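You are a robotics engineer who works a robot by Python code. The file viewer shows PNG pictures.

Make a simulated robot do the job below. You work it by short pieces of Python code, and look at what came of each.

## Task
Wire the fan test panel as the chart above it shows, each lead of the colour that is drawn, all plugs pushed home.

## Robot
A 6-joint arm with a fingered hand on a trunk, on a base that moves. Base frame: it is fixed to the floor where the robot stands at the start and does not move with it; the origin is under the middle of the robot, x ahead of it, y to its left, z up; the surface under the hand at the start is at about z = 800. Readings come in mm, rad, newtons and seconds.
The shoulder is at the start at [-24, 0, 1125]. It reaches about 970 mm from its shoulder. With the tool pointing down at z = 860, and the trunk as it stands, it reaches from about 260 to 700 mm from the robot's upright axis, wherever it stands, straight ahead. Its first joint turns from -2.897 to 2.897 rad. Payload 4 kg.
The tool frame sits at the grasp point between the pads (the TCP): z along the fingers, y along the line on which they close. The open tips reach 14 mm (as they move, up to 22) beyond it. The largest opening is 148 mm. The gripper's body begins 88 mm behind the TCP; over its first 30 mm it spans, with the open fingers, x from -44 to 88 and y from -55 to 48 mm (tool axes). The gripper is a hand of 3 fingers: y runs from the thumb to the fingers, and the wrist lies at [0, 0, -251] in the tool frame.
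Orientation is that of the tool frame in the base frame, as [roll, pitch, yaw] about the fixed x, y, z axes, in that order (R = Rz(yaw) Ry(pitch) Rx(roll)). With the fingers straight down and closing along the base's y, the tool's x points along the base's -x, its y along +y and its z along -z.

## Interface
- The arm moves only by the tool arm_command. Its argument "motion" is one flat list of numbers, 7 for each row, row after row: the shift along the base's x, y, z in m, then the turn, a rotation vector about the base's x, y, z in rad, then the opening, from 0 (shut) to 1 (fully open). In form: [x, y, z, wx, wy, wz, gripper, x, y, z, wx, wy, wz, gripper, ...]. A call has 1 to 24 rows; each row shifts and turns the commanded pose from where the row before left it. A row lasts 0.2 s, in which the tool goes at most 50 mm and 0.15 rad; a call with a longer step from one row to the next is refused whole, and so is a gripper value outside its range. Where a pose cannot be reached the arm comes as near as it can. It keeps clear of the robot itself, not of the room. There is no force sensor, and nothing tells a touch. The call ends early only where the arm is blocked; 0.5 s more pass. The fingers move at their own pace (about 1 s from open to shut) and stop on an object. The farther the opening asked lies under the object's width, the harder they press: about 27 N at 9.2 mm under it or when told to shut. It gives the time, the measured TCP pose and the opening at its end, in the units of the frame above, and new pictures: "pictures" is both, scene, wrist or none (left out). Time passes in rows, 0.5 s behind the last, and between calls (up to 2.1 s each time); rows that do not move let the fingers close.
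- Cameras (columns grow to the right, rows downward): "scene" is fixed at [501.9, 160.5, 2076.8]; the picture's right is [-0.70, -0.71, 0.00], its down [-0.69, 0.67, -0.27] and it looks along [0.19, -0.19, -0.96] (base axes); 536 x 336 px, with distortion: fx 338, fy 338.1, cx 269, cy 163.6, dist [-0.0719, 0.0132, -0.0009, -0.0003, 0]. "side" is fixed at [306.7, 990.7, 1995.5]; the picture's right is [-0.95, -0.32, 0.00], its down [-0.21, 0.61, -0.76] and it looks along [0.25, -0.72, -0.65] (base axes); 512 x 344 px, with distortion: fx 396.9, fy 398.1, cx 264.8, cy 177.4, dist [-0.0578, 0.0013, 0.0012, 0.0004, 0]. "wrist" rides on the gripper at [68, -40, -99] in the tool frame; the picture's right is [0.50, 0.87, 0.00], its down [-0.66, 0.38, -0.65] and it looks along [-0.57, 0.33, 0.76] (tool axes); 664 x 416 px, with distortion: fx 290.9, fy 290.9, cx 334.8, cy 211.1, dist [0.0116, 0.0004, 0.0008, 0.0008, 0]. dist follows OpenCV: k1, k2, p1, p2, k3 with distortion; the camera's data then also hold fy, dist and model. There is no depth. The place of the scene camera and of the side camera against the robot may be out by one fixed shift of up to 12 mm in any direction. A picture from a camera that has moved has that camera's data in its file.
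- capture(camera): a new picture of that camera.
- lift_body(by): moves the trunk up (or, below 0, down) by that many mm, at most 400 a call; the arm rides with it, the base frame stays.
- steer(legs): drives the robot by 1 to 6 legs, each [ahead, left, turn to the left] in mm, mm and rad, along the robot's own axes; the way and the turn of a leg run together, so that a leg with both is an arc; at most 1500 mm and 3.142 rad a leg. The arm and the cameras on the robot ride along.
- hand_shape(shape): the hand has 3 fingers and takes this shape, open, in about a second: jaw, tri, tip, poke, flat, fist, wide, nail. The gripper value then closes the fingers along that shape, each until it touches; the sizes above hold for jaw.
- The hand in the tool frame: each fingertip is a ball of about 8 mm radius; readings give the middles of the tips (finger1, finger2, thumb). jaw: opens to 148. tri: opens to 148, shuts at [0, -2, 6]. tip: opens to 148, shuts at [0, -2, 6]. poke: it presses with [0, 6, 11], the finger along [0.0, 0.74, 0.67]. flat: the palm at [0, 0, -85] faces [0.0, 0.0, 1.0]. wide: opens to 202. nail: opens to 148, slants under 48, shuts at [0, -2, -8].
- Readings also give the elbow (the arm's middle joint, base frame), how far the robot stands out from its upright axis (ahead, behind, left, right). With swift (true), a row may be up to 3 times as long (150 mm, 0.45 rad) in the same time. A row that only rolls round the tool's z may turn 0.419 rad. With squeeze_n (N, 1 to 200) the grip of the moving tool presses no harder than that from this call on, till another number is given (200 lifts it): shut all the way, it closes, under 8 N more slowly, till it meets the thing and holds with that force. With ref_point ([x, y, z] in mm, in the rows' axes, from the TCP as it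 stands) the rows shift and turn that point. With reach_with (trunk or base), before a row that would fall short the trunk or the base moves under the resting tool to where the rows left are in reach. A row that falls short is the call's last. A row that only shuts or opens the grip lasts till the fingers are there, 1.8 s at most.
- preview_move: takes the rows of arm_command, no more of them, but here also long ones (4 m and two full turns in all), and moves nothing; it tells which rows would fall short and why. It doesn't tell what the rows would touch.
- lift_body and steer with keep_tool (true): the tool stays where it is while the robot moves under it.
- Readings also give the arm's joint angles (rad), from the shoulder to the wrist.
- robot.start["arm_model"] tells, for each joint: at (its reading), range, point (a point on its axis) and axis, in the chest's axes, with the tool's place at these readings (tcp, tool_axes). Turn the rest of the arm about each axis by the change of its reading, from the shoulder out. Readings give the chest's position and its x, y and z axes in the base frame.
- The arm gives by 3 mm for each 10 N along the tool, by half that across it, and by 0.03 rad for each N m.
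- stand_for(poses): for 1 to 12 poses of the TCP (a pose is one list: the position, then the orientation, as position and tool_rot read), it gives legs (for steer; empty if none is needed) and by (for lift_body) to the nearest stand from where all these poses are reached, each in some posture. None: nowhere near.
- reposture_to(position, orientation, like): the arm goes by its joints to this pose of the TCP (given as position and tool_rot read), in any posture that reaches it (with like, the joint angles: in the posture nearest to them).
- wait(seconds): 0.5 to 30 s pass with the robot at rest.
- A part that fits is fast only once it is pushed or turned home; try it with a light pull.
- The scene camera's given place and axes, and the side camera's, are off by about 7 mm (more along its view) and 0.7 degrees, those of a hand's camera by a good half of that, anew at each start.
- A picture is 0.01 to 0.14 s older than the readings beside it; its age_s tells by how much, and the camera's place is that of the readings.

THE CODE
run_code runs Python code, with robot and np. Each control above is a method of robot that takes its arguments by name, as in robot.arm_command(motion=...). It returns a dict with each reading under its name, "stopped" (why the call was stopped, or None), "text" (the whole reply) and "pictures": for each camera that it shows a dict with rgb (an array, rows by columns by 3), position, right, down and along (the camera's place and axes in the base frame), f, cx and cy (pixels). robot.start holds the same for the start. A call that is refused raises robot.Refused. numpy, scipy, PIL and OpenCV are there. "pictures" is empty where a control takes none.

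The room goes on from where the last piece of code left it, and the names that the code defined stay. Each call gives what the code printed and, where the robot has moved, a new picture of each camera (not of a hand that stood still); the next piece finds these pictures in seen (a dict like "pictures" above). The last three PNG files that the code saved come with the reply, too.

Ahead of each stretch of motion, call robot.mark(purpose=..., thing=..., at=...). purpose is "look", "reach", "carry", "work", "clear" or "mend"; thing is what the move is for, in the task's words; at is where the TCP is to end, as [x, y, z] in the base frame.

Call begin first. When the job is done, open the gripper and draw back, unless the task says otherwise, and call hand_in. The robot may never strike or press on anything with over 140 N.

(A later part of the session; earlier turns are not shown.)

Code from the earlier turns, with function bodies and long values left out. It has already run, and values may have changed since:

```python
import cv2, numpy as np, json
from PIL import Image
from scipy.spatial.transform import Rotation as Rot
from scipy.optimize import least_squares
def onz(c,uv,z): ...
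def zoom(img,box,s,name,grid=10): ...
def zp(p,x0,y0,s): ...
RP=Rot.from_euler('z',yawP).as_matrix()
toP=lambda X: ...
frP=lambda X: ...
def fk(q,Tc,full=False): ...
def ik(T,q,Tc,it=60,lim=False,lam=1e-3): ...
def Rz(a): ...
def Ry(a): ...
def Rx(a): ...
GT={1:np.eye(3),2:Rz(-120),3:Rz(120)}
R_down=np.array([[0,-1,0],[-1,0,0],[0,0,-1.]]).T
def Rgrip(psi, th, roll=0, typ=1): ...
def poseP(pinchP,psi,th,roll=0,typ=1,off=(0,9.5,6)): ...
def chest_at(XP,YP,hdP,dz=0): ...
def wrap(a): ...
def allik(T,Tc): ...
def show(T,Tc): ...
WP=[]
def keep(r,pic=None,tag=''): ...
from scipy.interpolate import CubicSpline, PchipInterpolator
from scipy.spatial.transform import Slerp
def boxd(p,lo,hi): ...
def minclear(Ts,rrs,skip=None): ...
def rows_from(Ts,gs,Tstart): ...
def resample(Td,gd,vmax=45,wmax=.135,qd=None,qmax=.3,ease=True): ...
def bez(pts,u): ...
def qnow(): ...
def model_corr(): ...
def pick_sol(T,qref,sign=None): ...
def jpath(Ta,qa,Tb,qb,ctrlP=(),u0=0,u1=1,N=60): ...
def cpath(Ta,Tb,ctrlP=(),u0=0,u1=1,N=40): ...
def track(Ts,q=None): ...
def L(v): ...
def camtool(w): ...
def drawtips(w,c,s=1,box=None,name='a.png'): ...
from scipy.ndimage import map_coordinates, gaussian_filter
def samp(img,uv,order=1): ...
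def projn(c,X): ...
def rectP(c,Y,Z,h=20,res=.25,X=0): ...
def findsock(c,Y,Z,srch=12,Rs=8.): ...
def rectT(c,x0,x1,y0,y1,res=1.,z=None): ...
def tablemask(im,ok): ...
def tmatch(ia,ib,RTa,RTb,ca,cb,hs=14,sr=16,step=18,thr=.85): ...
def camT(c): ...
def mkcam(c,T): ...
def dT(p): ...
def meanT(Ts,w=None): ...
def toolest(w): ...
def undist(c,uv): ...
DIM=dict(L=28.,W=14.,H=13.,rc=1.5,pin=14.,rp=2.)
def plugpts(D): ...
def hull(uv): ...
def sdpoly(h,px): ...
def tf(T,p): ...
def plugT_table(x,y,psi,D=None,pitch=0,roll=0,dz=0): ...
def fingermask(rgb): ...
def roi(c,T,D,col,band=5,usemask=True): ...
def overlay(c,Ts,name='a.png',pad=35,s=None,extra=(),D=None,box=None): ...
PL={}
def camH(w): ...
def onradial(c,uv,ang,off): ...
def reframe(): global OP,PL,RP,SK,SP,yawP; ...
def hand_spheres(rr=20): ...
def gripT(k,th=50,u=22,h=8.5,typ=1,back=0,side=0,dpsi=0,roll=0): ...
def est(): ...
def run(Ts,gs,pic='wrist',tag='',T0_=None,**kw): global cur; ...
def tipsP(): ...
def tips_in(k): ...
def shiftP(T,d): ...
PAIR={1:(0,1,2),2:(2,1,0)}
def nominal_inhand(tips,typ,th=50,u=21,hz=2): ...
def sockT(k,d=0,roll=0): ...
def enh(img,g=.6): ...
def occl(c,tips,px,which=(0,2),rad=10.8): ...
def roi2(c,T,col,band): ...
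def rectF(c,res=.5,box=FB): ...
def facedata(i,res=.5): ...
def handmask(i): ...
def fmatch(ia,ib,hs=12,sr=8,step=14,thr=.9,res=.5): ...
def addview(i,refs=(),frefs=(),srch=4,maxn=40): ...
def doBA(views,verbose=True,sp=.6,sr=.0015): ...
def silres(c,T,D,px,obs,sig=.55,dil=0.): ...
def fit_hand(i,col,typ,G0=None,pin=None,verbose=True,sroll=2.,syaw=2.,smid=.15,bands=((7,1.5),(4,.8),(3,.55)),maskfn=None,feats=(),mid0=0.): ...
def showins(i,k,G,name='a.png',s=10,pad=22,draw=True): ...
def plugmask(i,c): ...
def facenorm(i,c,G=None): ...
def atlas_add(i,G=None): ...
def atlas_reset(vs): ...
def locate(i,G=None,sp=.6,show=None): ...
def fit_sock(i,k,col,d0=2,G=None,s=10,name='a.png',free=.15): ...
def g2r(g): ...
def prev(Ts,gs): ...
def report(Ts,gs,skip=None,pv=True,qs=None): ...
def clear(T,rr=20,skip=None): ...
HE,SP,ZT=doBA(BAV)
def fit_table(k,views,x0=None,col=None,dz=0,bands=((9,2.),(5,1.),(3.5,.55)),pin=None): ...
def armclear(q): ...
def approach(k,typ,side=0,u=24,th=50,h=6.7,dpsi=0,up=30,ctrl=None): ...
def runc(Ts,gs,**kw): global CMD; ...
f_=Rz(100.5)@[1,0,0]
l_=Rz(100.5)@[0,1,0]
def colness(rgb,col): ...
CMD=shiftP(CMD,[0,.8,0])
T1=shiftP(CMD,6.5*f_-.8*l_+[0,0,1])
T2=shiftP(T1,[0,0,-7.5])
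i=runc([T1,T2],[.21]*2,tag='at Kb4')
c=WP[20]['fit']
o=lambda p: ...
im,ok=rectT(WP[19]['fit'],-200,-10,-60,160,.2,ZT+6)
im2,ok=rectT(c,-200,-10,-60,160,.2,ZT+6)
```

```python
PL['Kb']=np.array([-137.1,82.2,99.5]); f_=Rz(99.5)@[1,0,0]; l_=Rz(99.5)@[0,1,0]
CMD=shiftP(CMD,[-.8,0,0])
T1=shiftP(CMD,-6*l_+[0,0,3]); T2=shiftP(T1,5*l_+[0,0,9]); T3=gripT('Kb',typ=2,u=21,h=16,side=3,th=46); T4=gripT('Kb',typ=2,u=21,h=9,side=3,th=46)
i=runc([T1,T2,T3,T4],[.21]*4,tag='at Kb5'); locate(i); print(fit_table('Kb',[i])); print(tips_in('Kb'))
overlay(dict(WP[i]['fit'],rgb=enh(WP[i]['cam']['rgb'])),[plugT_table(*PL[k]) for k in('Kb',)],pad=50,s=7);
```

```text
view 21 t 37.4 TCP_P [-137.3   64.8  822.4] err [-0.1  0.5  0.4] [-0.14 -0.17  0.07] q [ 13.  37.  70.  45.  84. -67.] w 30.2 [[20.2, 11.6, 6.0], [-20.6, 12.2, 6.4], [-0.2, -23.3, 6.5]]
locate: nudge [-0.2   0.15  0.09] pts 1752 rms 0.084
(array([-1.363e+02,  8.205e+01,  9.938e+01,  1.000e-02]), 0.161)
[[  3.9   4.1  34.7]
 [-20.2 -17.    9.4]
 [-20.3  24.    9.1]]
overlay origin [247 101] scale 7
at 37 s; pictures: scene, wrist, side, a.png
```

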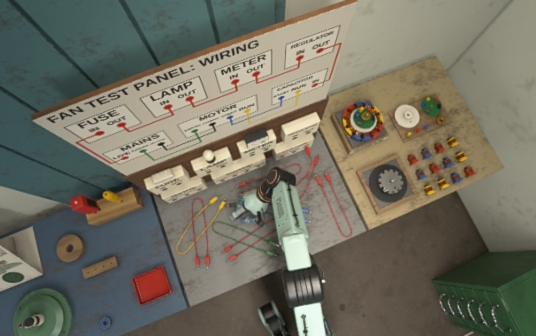

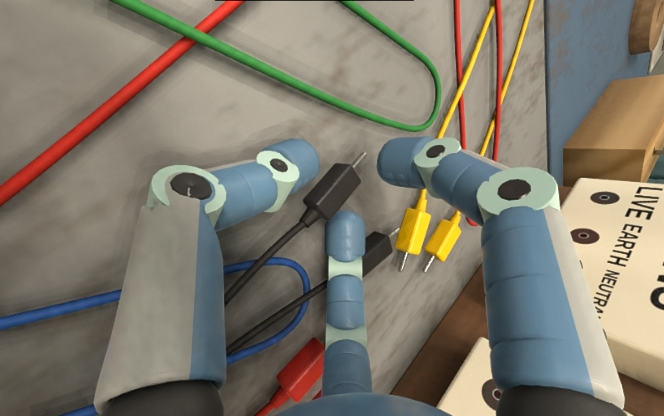

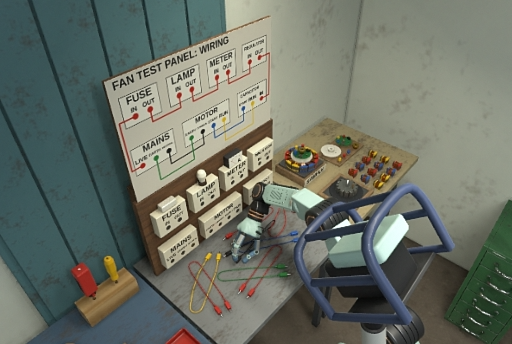

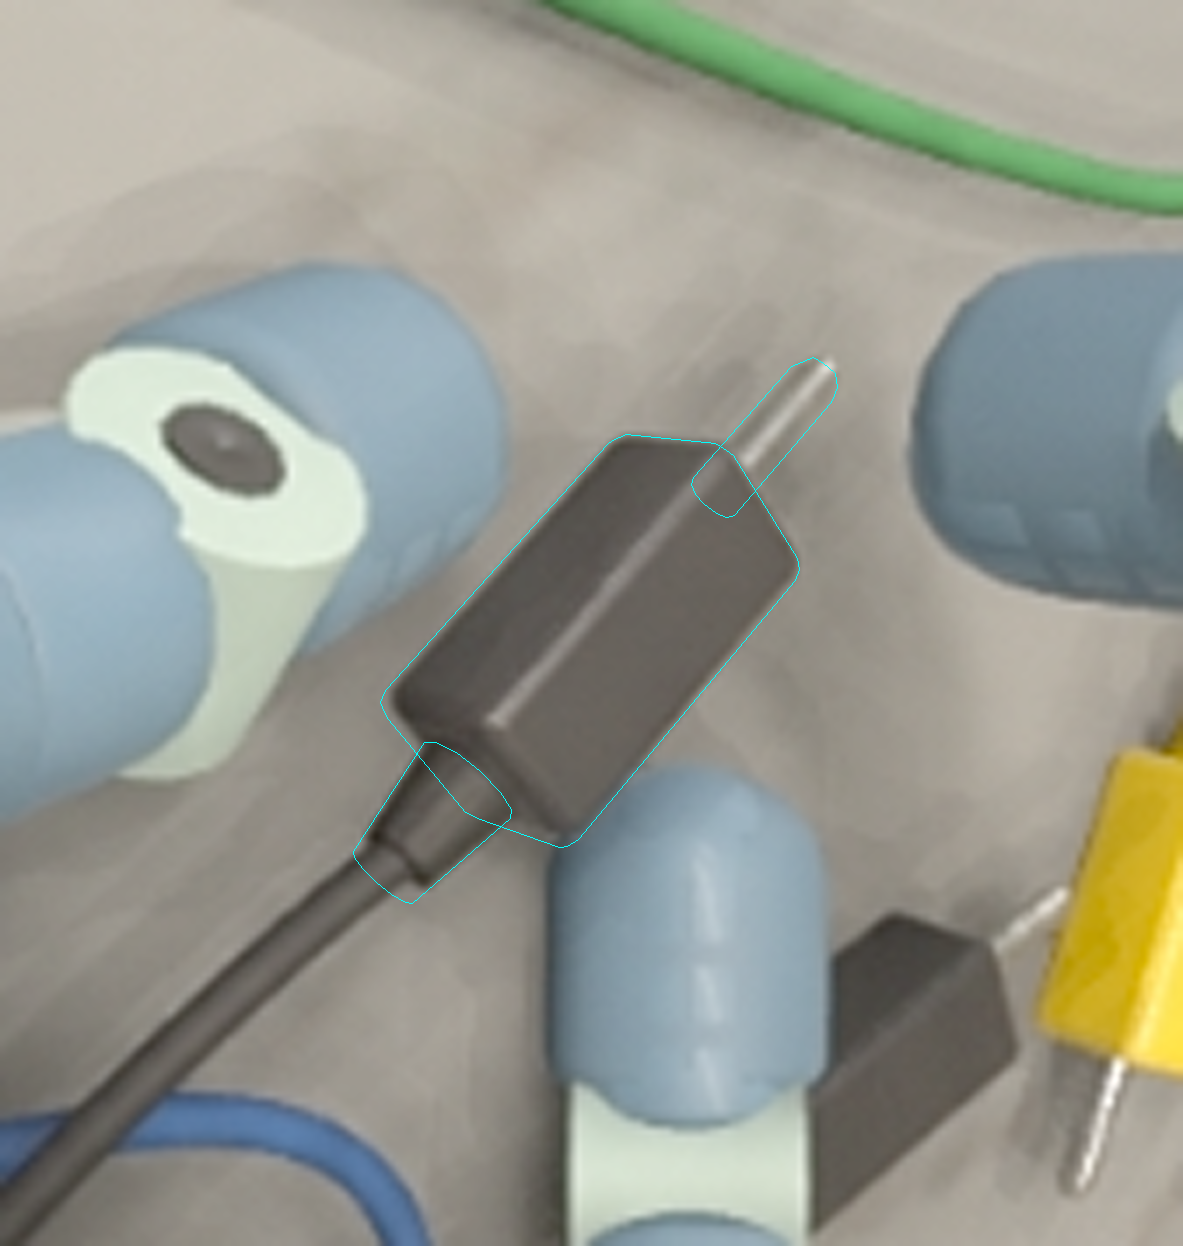

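```python
T1=shiftP(CMD,-2.5*f_-1.5*l_+[0,0,-2]); T2=shiftP(T1,-1.5*l_+[0,0,-3.5])
robot.mark(purpose='reach',thing='black lead',at=L(T2[:3,3]))
i=runc([T1,T2,T2,T2],[.21,.12,.12,.12],tag='grip Kb2'); locate(i); print(tips_in('Kb'))
zoom(enh(WP[i]['cam']['rgb']),(280,110,410,250),8,'a.png')
```

```text
view 22 t 38.7 TCP_P [-134.    63.1  816.7] err [-0.2  0.7  0.2] [-0.06 -0.16  0.12] q [ 13.  39.  69.  45.  84. -67.] w 20.0 [[8.1, 5.4, 2.4], [-10.3, 8.9, 3.8], [0.0, -12.0, 2.5]]
locate: nudge [ 0.22 -0.19  0.28] pts 1866 rms 0.091
[[-10.8   0.1  22. ]
 [-19.6 -12.2  10.9]
 [-21.7  11.   10.6]]
at 39 s; pictures: scene, wrist, side, a.png
```

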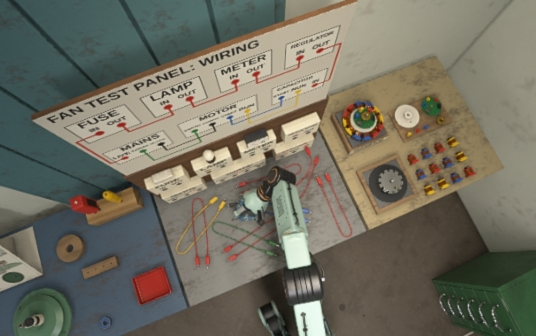

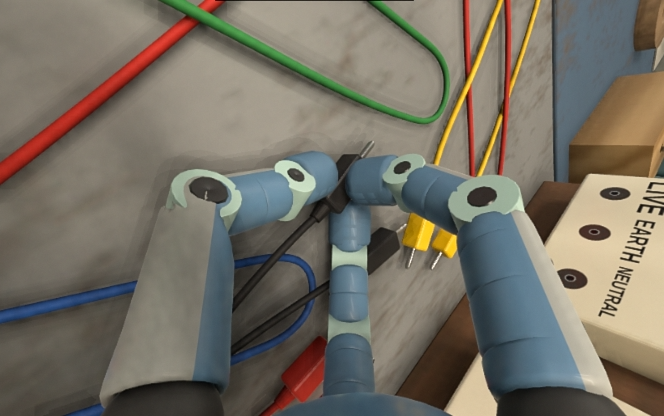

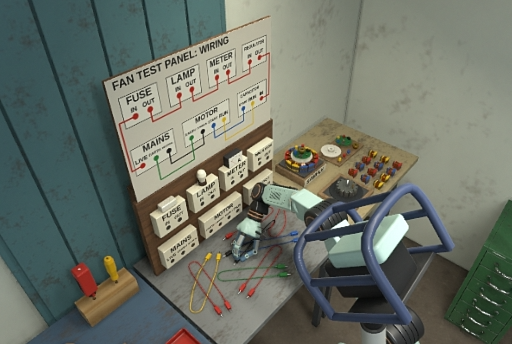

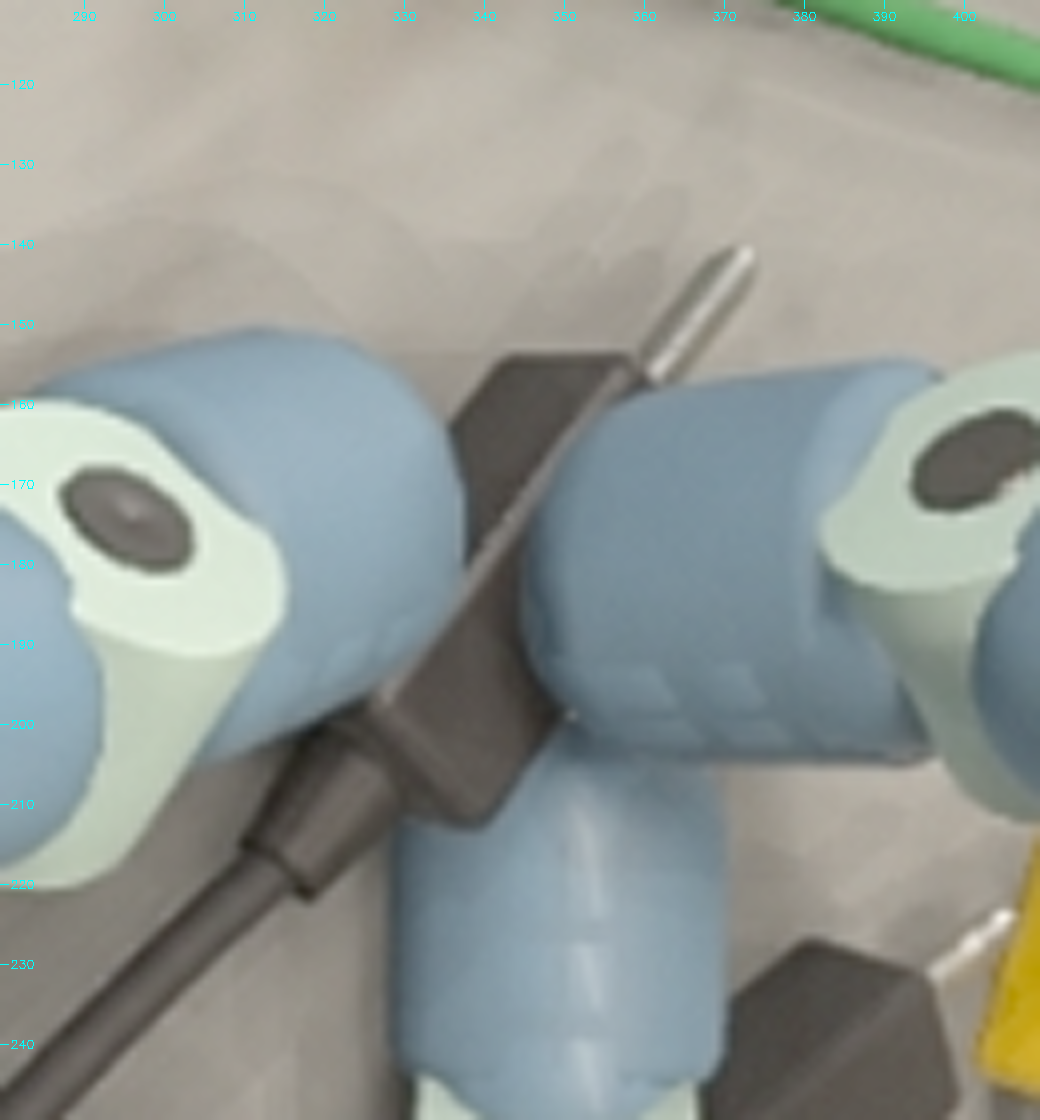

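```python
Gk=fit_hand(22,'K',2,pin=np.array([370.6,143.4]),feats=[([-36.3,0,0],np.array([314.3,218.3]))],sroll=4,syaw=4)
overlay(dict(camH(WP[22]),rgb=enh(WP[22]['cam']['rgb'])),[Gk],pad=25,s=9)
print(np.round(toP(tf(est()@Gk,[[0,0,0],[-28,0,0]])),1),ZT)
Gk2=fit_hand(22,'K',2,pin=np.array([370.6,143.4]),feats=[([-36.3,0,0],np.array([314.3,218.3]))],sroll=4,syaw=4,smid=5)
print(np.round(toP(tf(est()@Gk2,[[0,0,0],[-28,0,0]])),1),ZT)
drawtips(WP[22],camH(WP[22]),8,(280,110,410,250),'b.png')
```

```text
in hand: lean 47.8 roll 11.5 yaw -2.2 tips in plug [[-13.5, -2.0, 17.0], [-22.4, -11.3, 3.3], [-23.5, 11.6, 7.7]] pin tip in tool [12.82  8.61 34.29] dil 0.93 dpin 1.23 cost 95.2
overlay origin [283 116] scale 9
[[-135.8   84.2  804.8]
 [-130.1   56.8  805.9]] 800.306090693756
in hand: lean 43.0 roll 8.8 yaw -5.3 tips in plug [[-13.6, 0.8, 21.3], [-23.9, -8.7, 8.8], [-23.8, 14.4, 12.3]] pin tip in tool [12.23  9.56 36.75] dil 1.32 dpin 0.88 cost 86.6
[[-134.2   86.3  802. ]
 [-127.    59.3  801. ]] 800.306090693756
at 39 s; pictures: a.png, b.png
```

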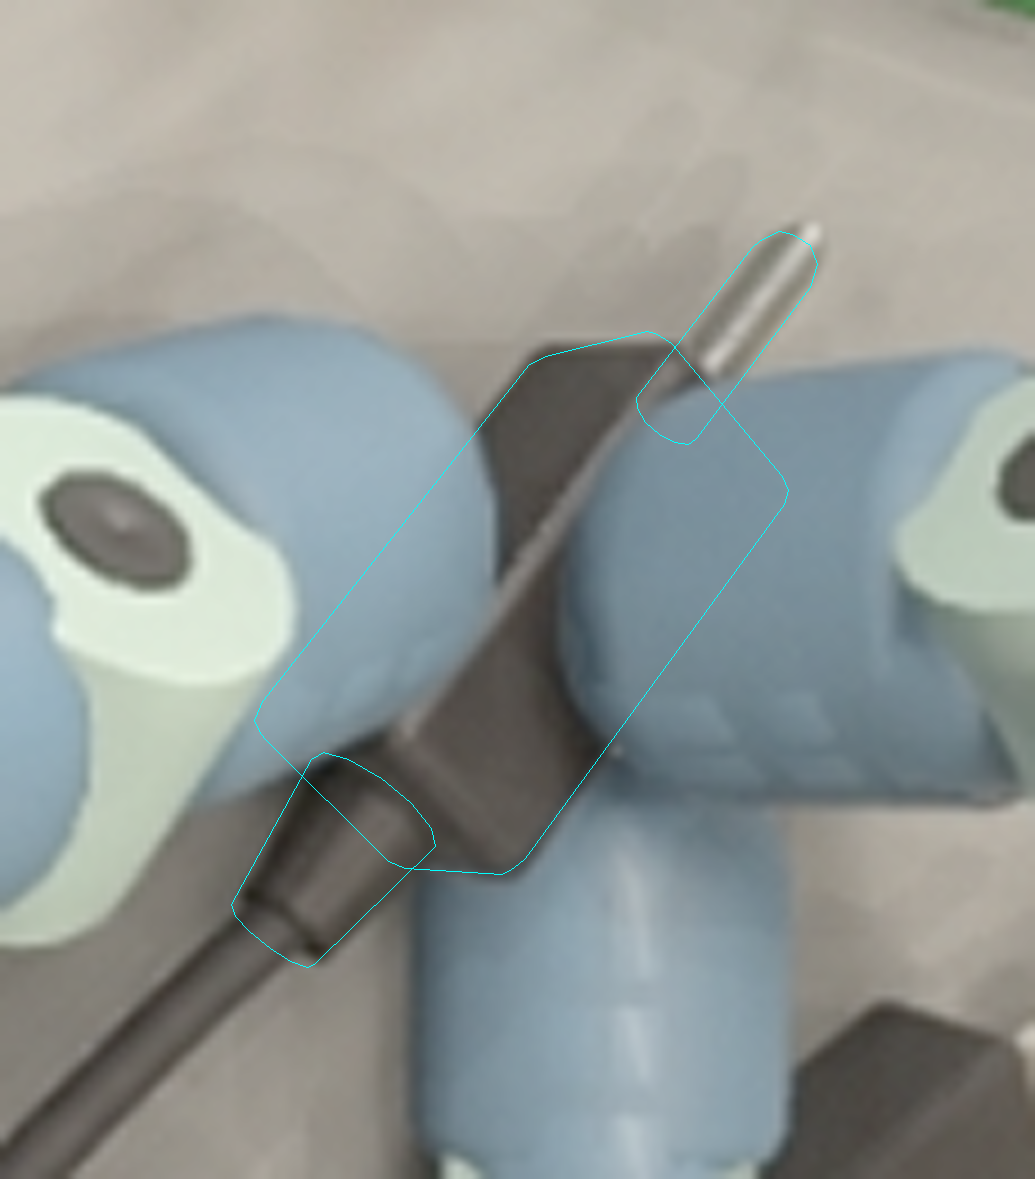

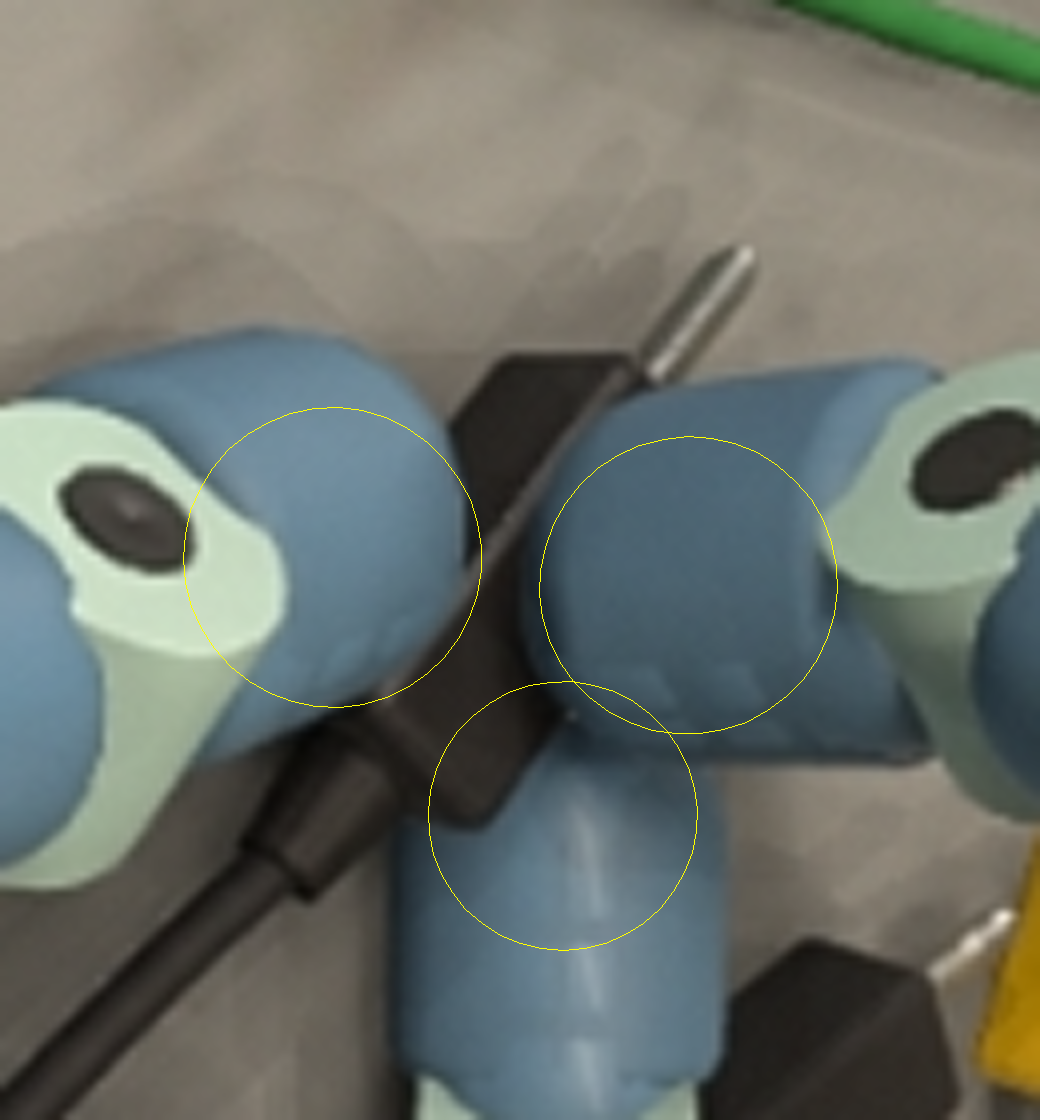

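```python
def fib(n):
    i=np.arange(n)+.5; z=1-2*i/n; a=np.pi*(1+5**.5)*i; return np.c_[np.sqrt(1-z*z)*np.cos(a),np.sqrt(1-z*z)*np.sin(a),z]
def model_edges(c,T,D):
    """sample points (plug frame) on the visible outline, with the part they belong to"""
    o=tf(np.linalg.inv(T),c['position']); rc=D['rc']; P_=[];N_=[];K_=[]
    ctr=np.array([-D['L']/2,0,0]); h=np.array([D['L']/2,D['W']/2,D['H']/2])-rc
    for ax in range(3):
        a,b=[j for j in range(3) if j!=ax]
        for sa in(-1,1):
            for sb in(-1,1):
                for t in np.linspace(-.92,.92,15 if ax==0 else 7):
                    p=ctr.copy();p[ax]+=t*h[ax];p[a]+=sa*h[a];p[b]+=sb*h[b]; v=o-p; e=np.eye(3)[ax]; n=np.cross(e,v);n/=np.linalg.norm(n)
                    if n[a]*sa+n[b]*sb<0:n=-n
                    if n[a]*sa>-.02 and n[b]*sb>-.02: P_.append(p+rc*n);N_.append(n);K_.append(0)
    for x in np.linspace(1,D['pin']-2.5,8):
        p=np.array([x,0,0]); n=np.cross([1,0,0],o-p);n/=np.linalg.norm(n)
        for s in(-1,1):P_.append(p+s*D['rp']*n);N_.append(s*n);K_.append(1)
    p=np.array([D['pin']-D['rp'],0,0]); v=(o-p)/np.linalg.norm(o-p); n=np.cross([1,0,0],v);n/=np.linalg.norm(n); m=np.cross(v,n); m*=np.sign(m[0])
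    for a in(-.6,0,.6): q=np.cos(a)*m+np.sin(a)*n; P_.append(p+D['rp']*q);N_.append(q);K_.append(1)
    for t in np.linspace(.1,.85,5):
        p=np.array([-D['L']-t*D['Lr'],0,0]); n=np.cross([1,0,0],o-p);n/=np.linalg.norm(n)
        for s in(-1,1):P_.append(p+s*(D['r1']+t*(D['r2']-D['r1']))*n);N_.append(s*n);K_.append(2)
    return np.array(P_),np.array(N_),np.array(K_)
def edge_meas(c,T,D,occ,rng):
    P_,N_,K_=model_edges(c,T,D); uv=projn(c,tf(T,P_)); nn=projn(c,tf(T,P_+.2*N_))-uv; 
    tg=projn(c,tf(T,P_))  # normal of the outline in the picture
    nn/=np.linalg.norm(nn,axis=1)[:,None]
    b,p,rl=plugpts(D); hb=hull(projn(c,tf(T,b))); hr=hull(projn(c,tf(T,rl))); hp=hull(projn(c,tf(T,p)))
    ok=np.where(K_==0,(sdpoly(hr,uv)>1.5)&(sdpoly(hp,uv)>1.5),sdpoly(hb,uv)>2.)&~occ(uv)
    s=np.arange(-rng-1,rng+1.01,.25); img=c['rgb'].astype(float)
    tt=np.c_[-nn[:,1],nn[:,0]]; prof=sum(samp(img,uv[:,None]+nn[:,None]*s[None,:,None]+tt[:,None]*k,1) for k in(-1,0,1))/3
    g=np.linalg.norm(gaussian_filter(prof,(0,2.5,0),order=(0,1,0)),axis=-1)*4; g[:,:4]=0;g[:,-4:]=0
    j=(g*np.exp(-s**2/(2*(1.3*rng)**2))).argmax(1); r=np.arange(len(j)); j=np.clip(j,5,len(s)-6)
    for it in range(3): j=np.clip(j+np.sign(g[r,j+1]-g[r,j-1]).astype(int)*((g[r,j+1]>g[r,j])|(g[r,j-1]>g[r,j])),5,len(s)-6)
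    den=g[r,j-1]-2*g[r,j]+g[r,j+1]; d=s[j]+.25*np.clip((g[r,j-1]-g[r,j+1])/(2*den-1e-9),-1,1)
    ok&=(g[r,j]>5)&(j>5)&(j<len(s)-6)
    wt=np.clip(g[r,j]/15,0,1)*np.where(K_==1,.7,1)
    return dict(P=P_[ok],N=N_[ok],K=K_[ok],uv=(uv+nn*d[:,None])[ok],n=nn[ok],w=wt[ok],idx=np.nonzero(ok)[0])
def eres(c,T,m,dil=0.):
    r=(((projn(c,tf(T,m['P']))-m['uv'])*m['n']).sum(1)+dil)/.35*m['w']; return r/(1+(r/1.5)**2)**.35
def occfn(i,which=(0,2),rad=10.2):
    c=camH(WP[i]); tips=np.array(WP[i]['r']['fingertips']); return lambda uv:occl(c,tips,uv,which,rad)
def hmfn(i):
    hm=handmask(i); return lambda uv:hm[np.clip(uv[:,1],0,415).astype(int),np.clip(uv[:,0],0,663).astype(int)]
def drawm(c,T,m,name='a.png',s=9,pad=20,extra=()):
    c=dict(c,rgb=enh(c['rgb'],.7)); b,p,rl=plugpts(DIM); al=projn(c,tf(T,np.vstack([b,p,rl])))
    lo=np.maximum(al.min(0)-pad,0).astype(int); hi=np.minimum(al.max(0)+pad,[664,416]).astype(int); im=overlay(c,[T],name=None,s=s,box=(*lo,*hi),extra=extra)
    for uv,w in zip(m['uv'],m['w']): cv2.circle(im,tuple(int(v) for v in (uv-lo+.5)*s),2,(255,0,255) if w>.5 else (120,0,120),-1)
    Image.fromarray(im).save(name)
locate(4);locate(6)
sets=[(19,'Kb',[-136.4,72.4,100.7]),(20,'Kb',[-137,82,99.5]),(21,'Kb',[-136.3,82.3,99.4]),(16,'Kb',[-135,56.3,100.3]),(15,'R3b',PL['R3b']),(4,'R2b',[-20.1,-272,-60.8]),(6,'R2b',[-20.1,-272,-60.8]),(4,'R2a',[-42.8,-300.2,-54.2]),(3,'R1b',PL['R1b'])]
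X=np.array([s[2] for s in sets],float); Dk=['L','W','H','pin','r1','r2','rp']; dz=0
for rng in (3,2,1.5):
    D=dict(DIM); ms=[edge_meas(WP[v]['fit'],plugT_table(*x,D=D,dz=dz),D,occfn(v),rng) for (v,k,_),x in zip(sets,X)]
    def f(p):
        D=dict(DIM,**dict(zip(Dk,p[:7]))); r=[]
        for j,((v,k,_),m) in enumerate(zip(sets,ms)):
            T=plugT_table(*p[8+3*j:11+3*j],D=D,dz=p[7]); c=WP[v]['fit']; P_=model_edges(c,plugT_table(*X[j],dz=dz),D)[0]
            r.append(eres(c,T,dict(m,P=P_[m['idx']])) if len(P_)>m['idx'].max() else 0*m['w'])
        return np.r_[np.concatenate(r),p[7]/.7]
    s=least_squares(f,np.r_[[DIM[k] for k in Dk],dz,X.ravel()],max_nfev=8); X=s.x[8:].reshape(-1,3); dz=s.x[7]; DIM.update(dict(zip(Dk,s.x[:7]))); print(np.round(s.x[:8],2),np.sqrt(np.mean(s.fun**2)))
drawm(WP[21]['fit'],plugT_table(*X[2],dz=dz),ms[2],'a.png'); drawm(WP[6]['fit'],plugT_table(*X[6],dz=dz),ms[6],'b.png')
```

```text
locate: nudge [ 0.21 -0.34  0.33] pts 580 rms 0.022
locate: nudge [-0.36  0.35 -0.06] pts 476 rms 0.094
[27.48 12.61 12.65 13.87  3.97  2.55  1.63 -0.81] 0.6128180162397922
[27.52 12.61 12.68 13.84  4.02  2.66  1.72 -0.92] 0.5189655182080121
[27.51 12.61 12.67 13.95  4.01  2.66  1.78 -0.87] 0.3988791441753568
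overlay origin [278 131] scale 9
overlay origin [306 126] scale 9
at 39 s; pictures: a.png, b.png
```

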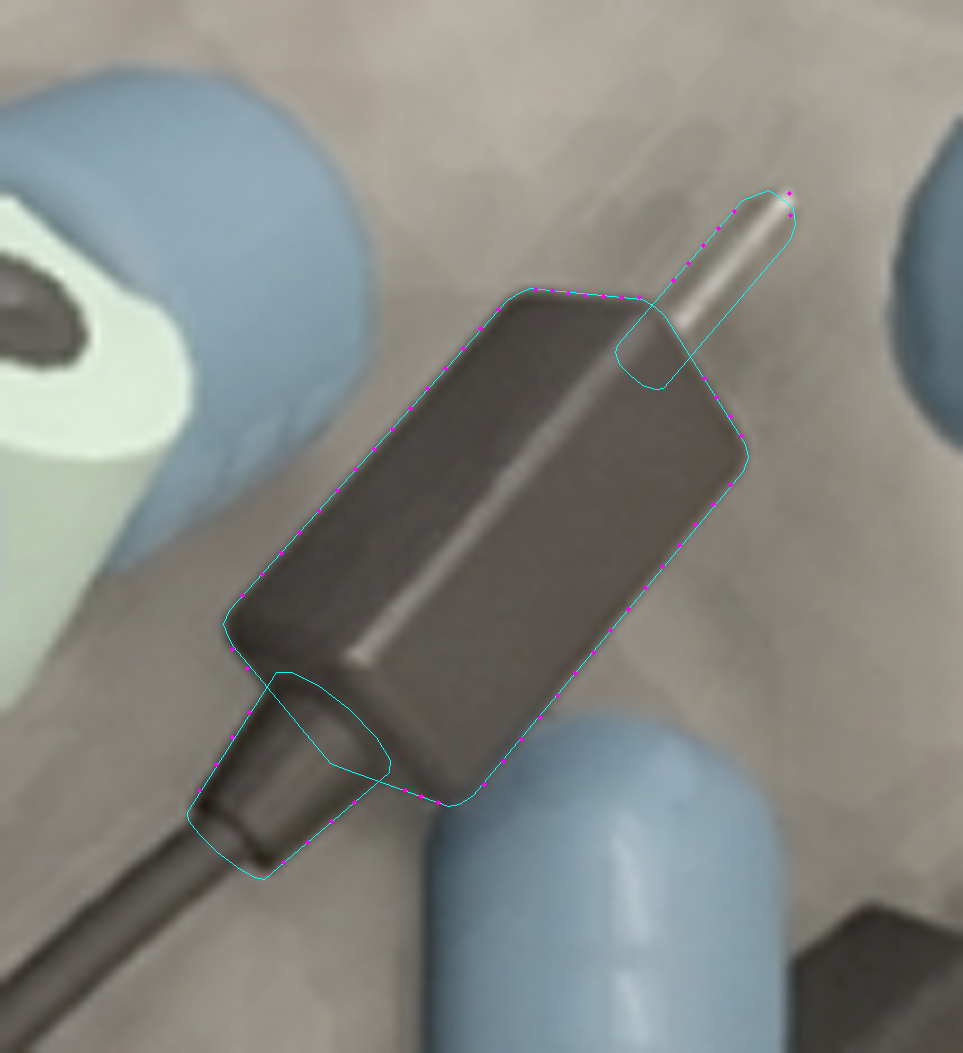

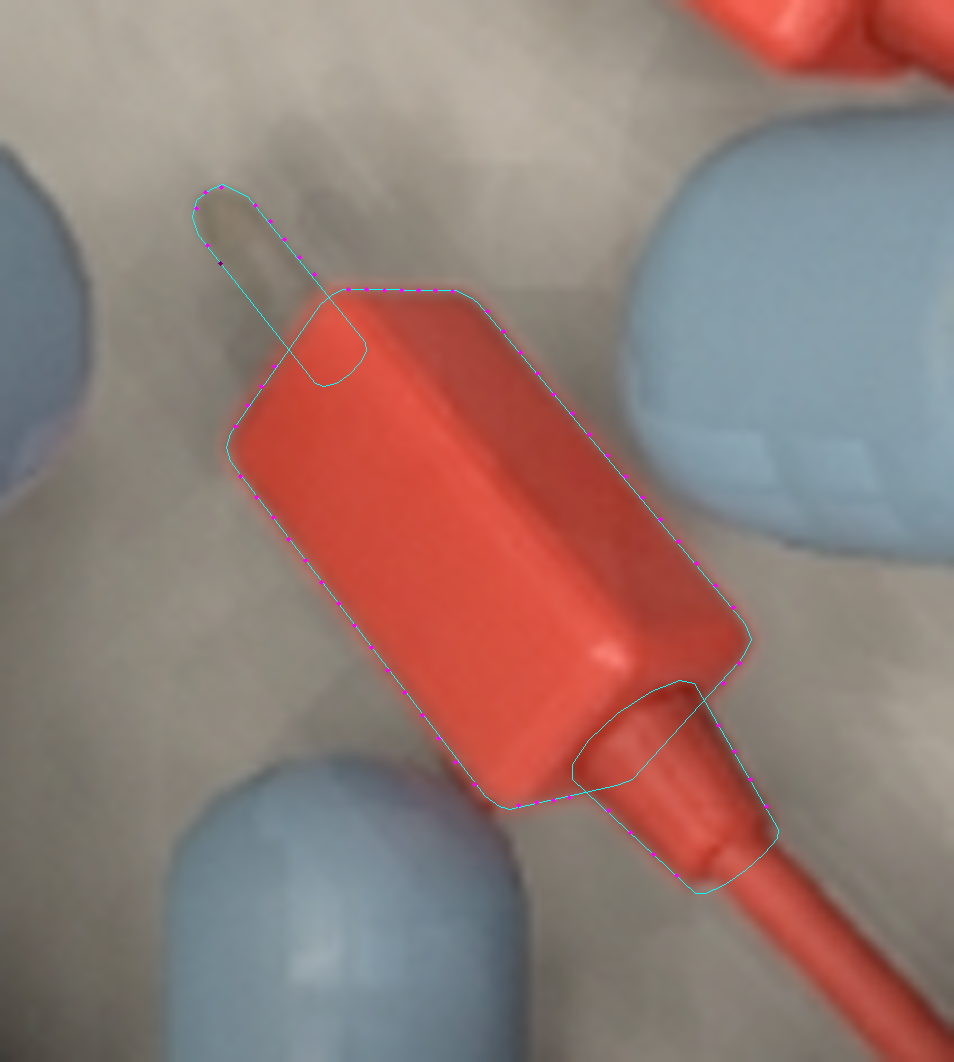

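```python
DIM.update(L=27.5,W=12.64,H=12.64,pin=14.,rp=1.85,r1=4.,r2=2.66,Lr=8.3); DZ=-.9
def angs(G,typ):
    e=Rot.from_matrix(G[:3,:3].T@(R_down@GT[typ]).T).as_euler('yxz',degrees=True); return np.array([-e[0],e[1],e[2]])
def fit_edges(i,typ,G0,ang0=None,sang=(8,2,1.5),smid=.4,rngs=(4,2.5,1.5),pin=None,name='a.png',extra=(),occ=None,mid0=0):
    w=WP[i]; c=camH(w); tips=np.array(w['r']['fingertips']); mid=(tips[PAIR[typ][0]]+tips[PAIR[typ][1]])/2; G=G0; ang0=angs(G0,typ) if ang0 is None else np.array(ang0)
    o1=occfn(i); oc=o1 if occ is None else (lambda uv:o1(uv)|occ(uv))
    for rng in rngs:
        m=edge_meas(c,G,DIM,oc,rng)
        def f(x):
            T=G@dT(x); r=[eres(c,T,m),[(tf(np.linalg.inv(T),mid)[1]-mid0)/smid],(angs(T,typ)-ang0)/np.array(sang)]
            if pin is not None: r.append((projn(c,tf(T,[DIM['pin']-2,0,0]))-pin)/.3)
            return np.concatenate(r)
        s=least_squares(f,np.zeros(6),x_scale=[1,1,1,.03,.03,.03]); G=G@dT(s.x)
    print('in hand: lean,roll,yaw',np.round(angs(G,typ),1),'tips in plug',np.round(tf(np.linalg.inv(G),tips),1).tolist(),'pin tip',np.round(tf(G,[14,0,0]),2),'n',len(m['w']),'rms %.2f'%np.sqrt(np.mean(s.fun[:len(m['w'])]**2)))
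    if name: drawm(c,G,m,name,extra=extra)
    return G
def fit_tab(k,i,x0=None,rngs=(5,3,1.5),name=None,occ=None):
    x=np.array(PL[k] if x0 is None else x0,float); c=WP[i]['fit']; oc=occ or hmfn(i)
    for rng in rngs:
        m=edge_meas(c,plugT_table(*x,dz=DZ),DIM,oc,rng); xp=x.copy()
        s=least_squares(lambda x:np.r_[eres(c,plugT_table(*x,dz=DZ),m),(x-xp)/[5,5,10]],x); x=s.x
    PL[k]=x; print(k,np.round(x,1),'n',len(m['w']),'rms %.2f'%np.sqrt(np.mean(s.fun**2)))
    if name: drawm(c,plugT_table(*x,dz=DZ),m,name,s=7,pad=35)
    return x
fit_tab('Kb',22,[-136,83,99.4],occ=occfn(22))
G0=np.linalg.inv(est())@plugT_table(*PL['Kb'],dz=DZ); print(angs(G0,2))
Gk=fit_edges(22,2,G0,sang=(2,2,3))
Gk_=fit_edges(22,2,G0,sang=(10,5,5),smid=5,name=None)
```

```text
Kb [-136.2   83.9  103.5] n 38 rms 0.54
[45.9267679  -0.15144067 -3.88835   ]
in hand: lean,roll,yaw [47.1  2.5 -3. ] tips in plug [[-12.5, 0.1, 15.8], [-21.7, -11.2, 3.9], [-22.5, 12.1, 4.7]] pin tip [13.98  8.06 32.57] n 40 rms 0.56
overlay origin [289 120] scale 9
in hand: lean,roll,yaw [46.2  3.2 -3.7] tips in plug [[-12.5, 0.2, 16.4], [-22.1, -10.8, 4.5], [-22.6, 12.5, 5.6]] pin tip [14.    8.16 32.88] n 40 rms 0.53
at 39 s; pictures: a.png
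```

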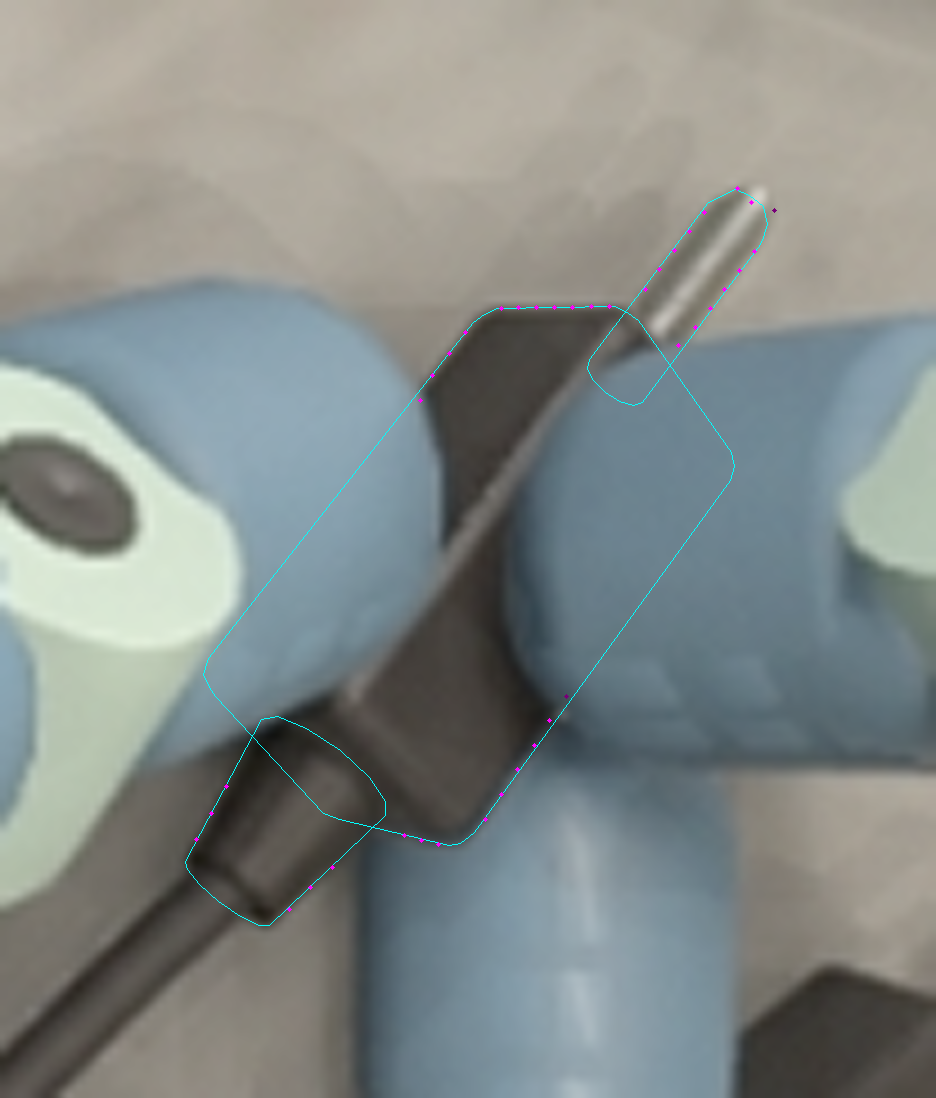

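```python
def tcpT(p,psi,th,typ,roll=0):
    T=np.eye(4);T[:3,:3]=RP@Rgrip(psi,th,roll,typ);T[:3,3]=frP(p);return T
def spath(keysT,N=80):
    """smooth path through key poses"""
    P_=np.array([T[:3,3] for T in keysT]); Rr=Rot.from_matrix([T[:3,:3] for T in keysT])
    s=np.r_[0,np.cumsum(np.sqrt(np.linalg.norm(np.diff(P_,axis=0),axis=1)+300*(Rr[1:]*Rr[:-1].inv()).magnitude()))]
    from scipy.spatial.transform import RotationSpline
    cs=PchipInterpolator(s,P_) ; rs=RotationSpline(s,Rr) if len(s)>2 else Slerp(s,Rr); out=[]
    for x in np.linspace(0,s[-1],N):
        T=np.eye(4);T[:3,:3]=rs(min(x,s[-1])).as_matrix();T[:3,3]=cs(x);out.append(T)
    return out
GH=.12
keysT=[est(),tcpT([-138,58,850],97,46,2),tcpT([-150,0,950],65,46,2),tcpT([-160,-170,1030],10,46,2),tcpT([-160,-335,1070],-30,46,2)]
Ts,gs=resample(spath(keysT),np.full(80,GH),vmax=38)
if report(Ts,gs):
    print([armclear(q)[0] for q in track(Ts)[::4]])
    robot.mark(purpose='work',thing='black lead, drawn out of the red and blue loops',at=L(frP([-170,-390,1370])))
    i=run(Ts,gs,tag='pull1'); CMD=Ts[-1]
    zoom(robot.capture(camera='side')['pictures']['side']['rgb'],(190,100,350,290),7,'a.png')
    zoom(robot.capture(camera='scene')['pictures']['scene']['rgb'],(200,120,380,270),7,'b.png')
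```

```text
19 rows; q end [39.  5. 86. 20. 34. 43.] max step [ 2.  5.  5.  9.  4. 13.] margin [125.  82.  47. 105.  30. 107.]
clear {'table': (22.5, 20, 0)}
every row is in reach
[{1: 36.8, -1: 62.8}, {1: 132.5, -1: 161.4}, {1: 221.4, -1: 246.3}, {1: 273.7, -1: 296.1}, {1: 273.5, -1: 298.7}]
view 23 t 43.1 TCP_P [-158.2 -333.6 1069.4] err [ 1.8  1.4 -0.6] [-0.2  -0.24 -0.22] q [39.  5. 86. 20. 34. 44.] w 14.5 [[12.7, 6.5, 6.0], [-13.6, 7.9, 5.9], [0.3, -17.0, 6.2]]
at 43 s; pictures: scene, wrist, side, a.png, b.png
```

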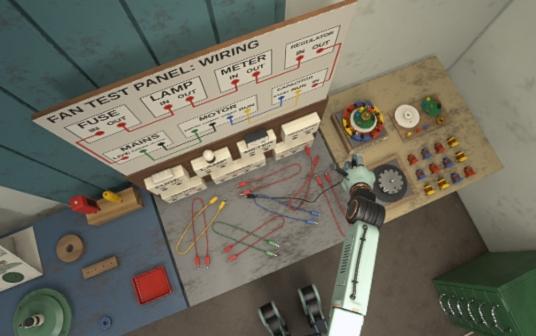

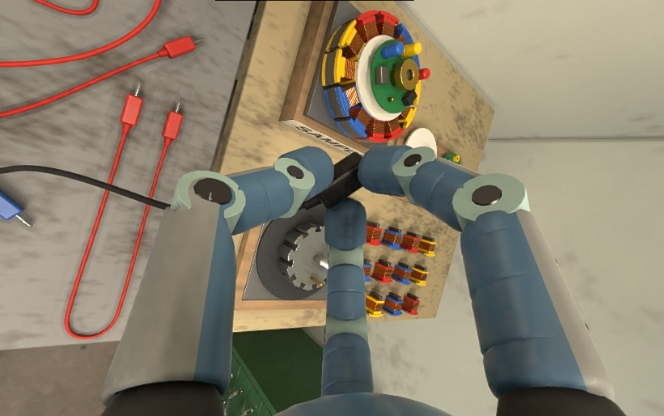

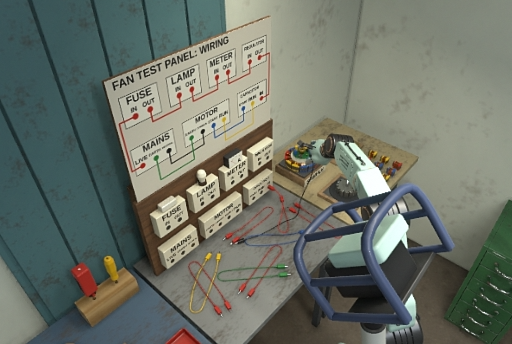

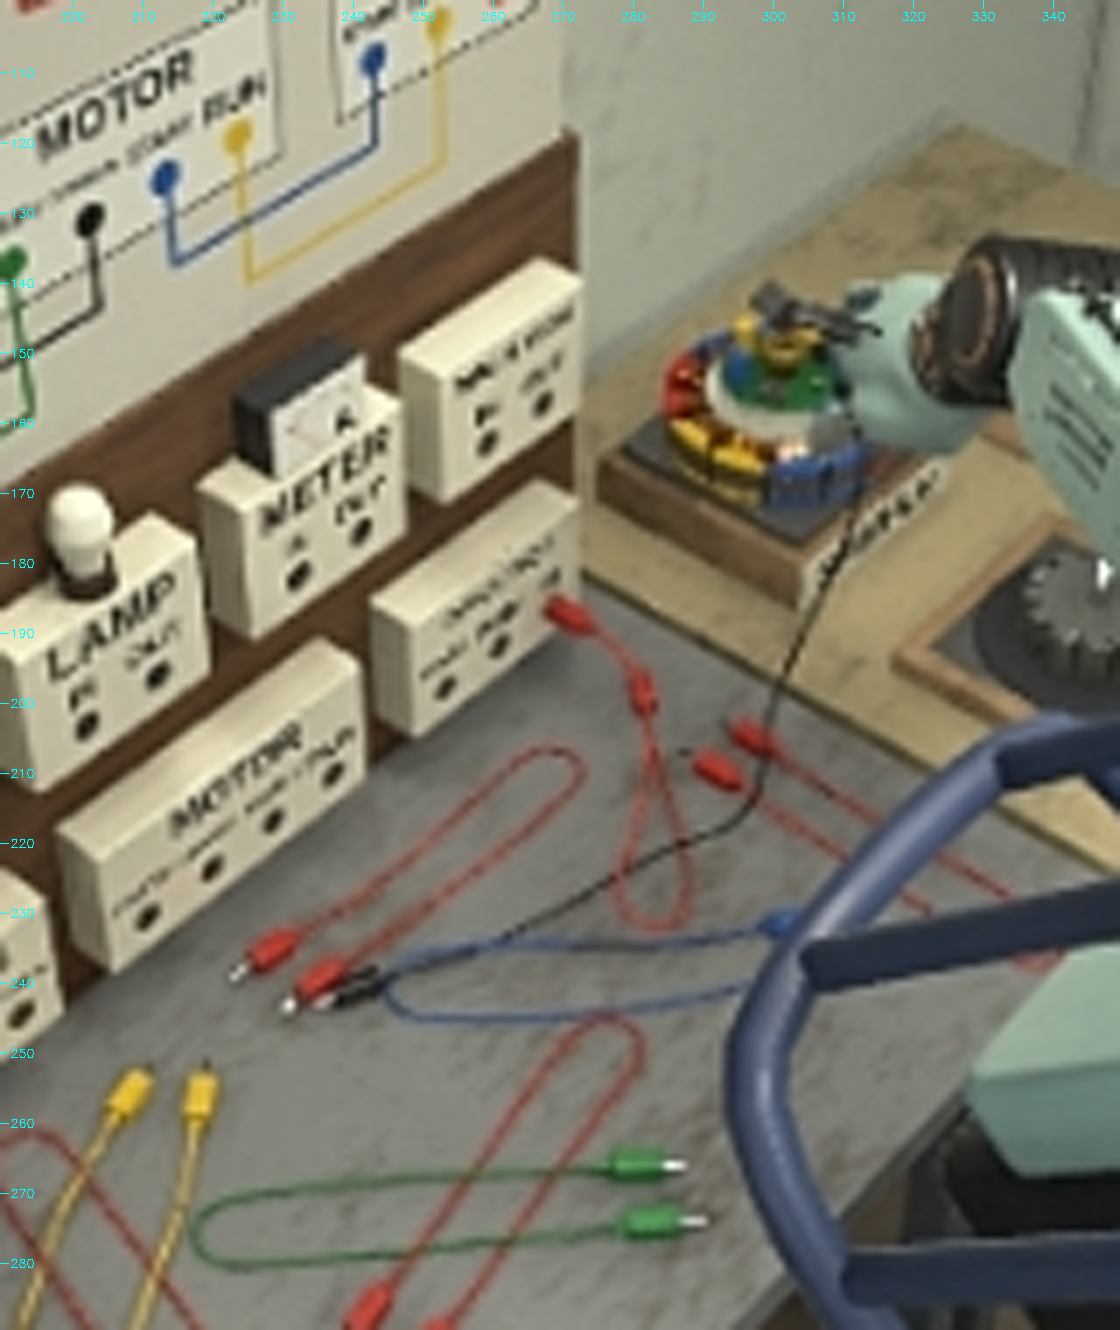

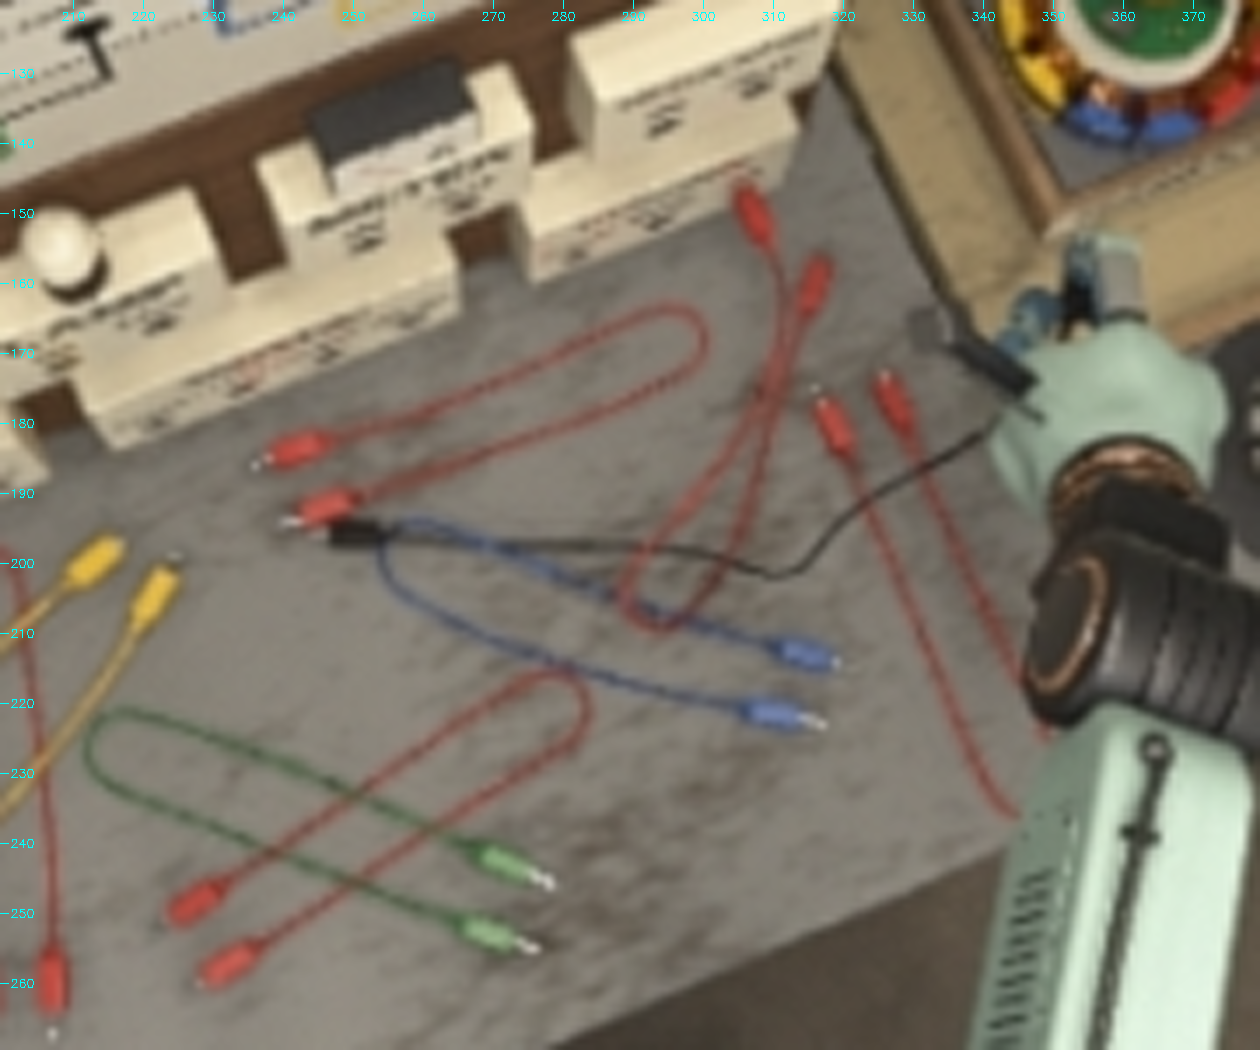

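```python
zoom(enh(WP[23]['cam']['rgb']),(280,120,400,240),9,'b.png')
best=None
for dl in (-10,-20,-30):
    P0=dT([-22,0,4,0,0,0]); G0=Gk@P0@dT([0,0,0,0,np.radians(dl),0])@np.linalg.inv(P0); G0[:3,3]+=[-1.5,-1.5,2]
    G=fit_edges(23,2,G0,sang=(15,4,4),rngs=(7,5,3,1.5),name=f'a{-dl}.png' if dl==-20 else None)
```

```text
in hand: lean,roll,yaw [37.3 10.4  2.2] tips in plug [[-4.5, -1.6, 14.5], [-21.7, -14.0, -1.2], [-22.9, 14.1, 3.5]] pin tip [17.02 11.   28.73] n 24 rms 0.98
in hand: lean,roll,yaw [23.2  2.4  3.7] tips in plug [[-1.7, 1.6, 13.4], [-21.1, -13.7, 4.2], [-23.2, 14.7, 4.9]] pin tip [19.02 13.78 24.31] n 36 rms 0.64
overlay origin [279 125] scale 9
in hand: lean,roll,yaw [24.6  2.   4.5] tips in plug [[-2.1, 1.8, 13.7], [-21.0, -13.8, 4.1], [-23.5, 14.6, 4.7]] pin tip [18.54 14.   24.97] n 32 rms 0.50
at 43 s; pictures: b.png, a20.png
```

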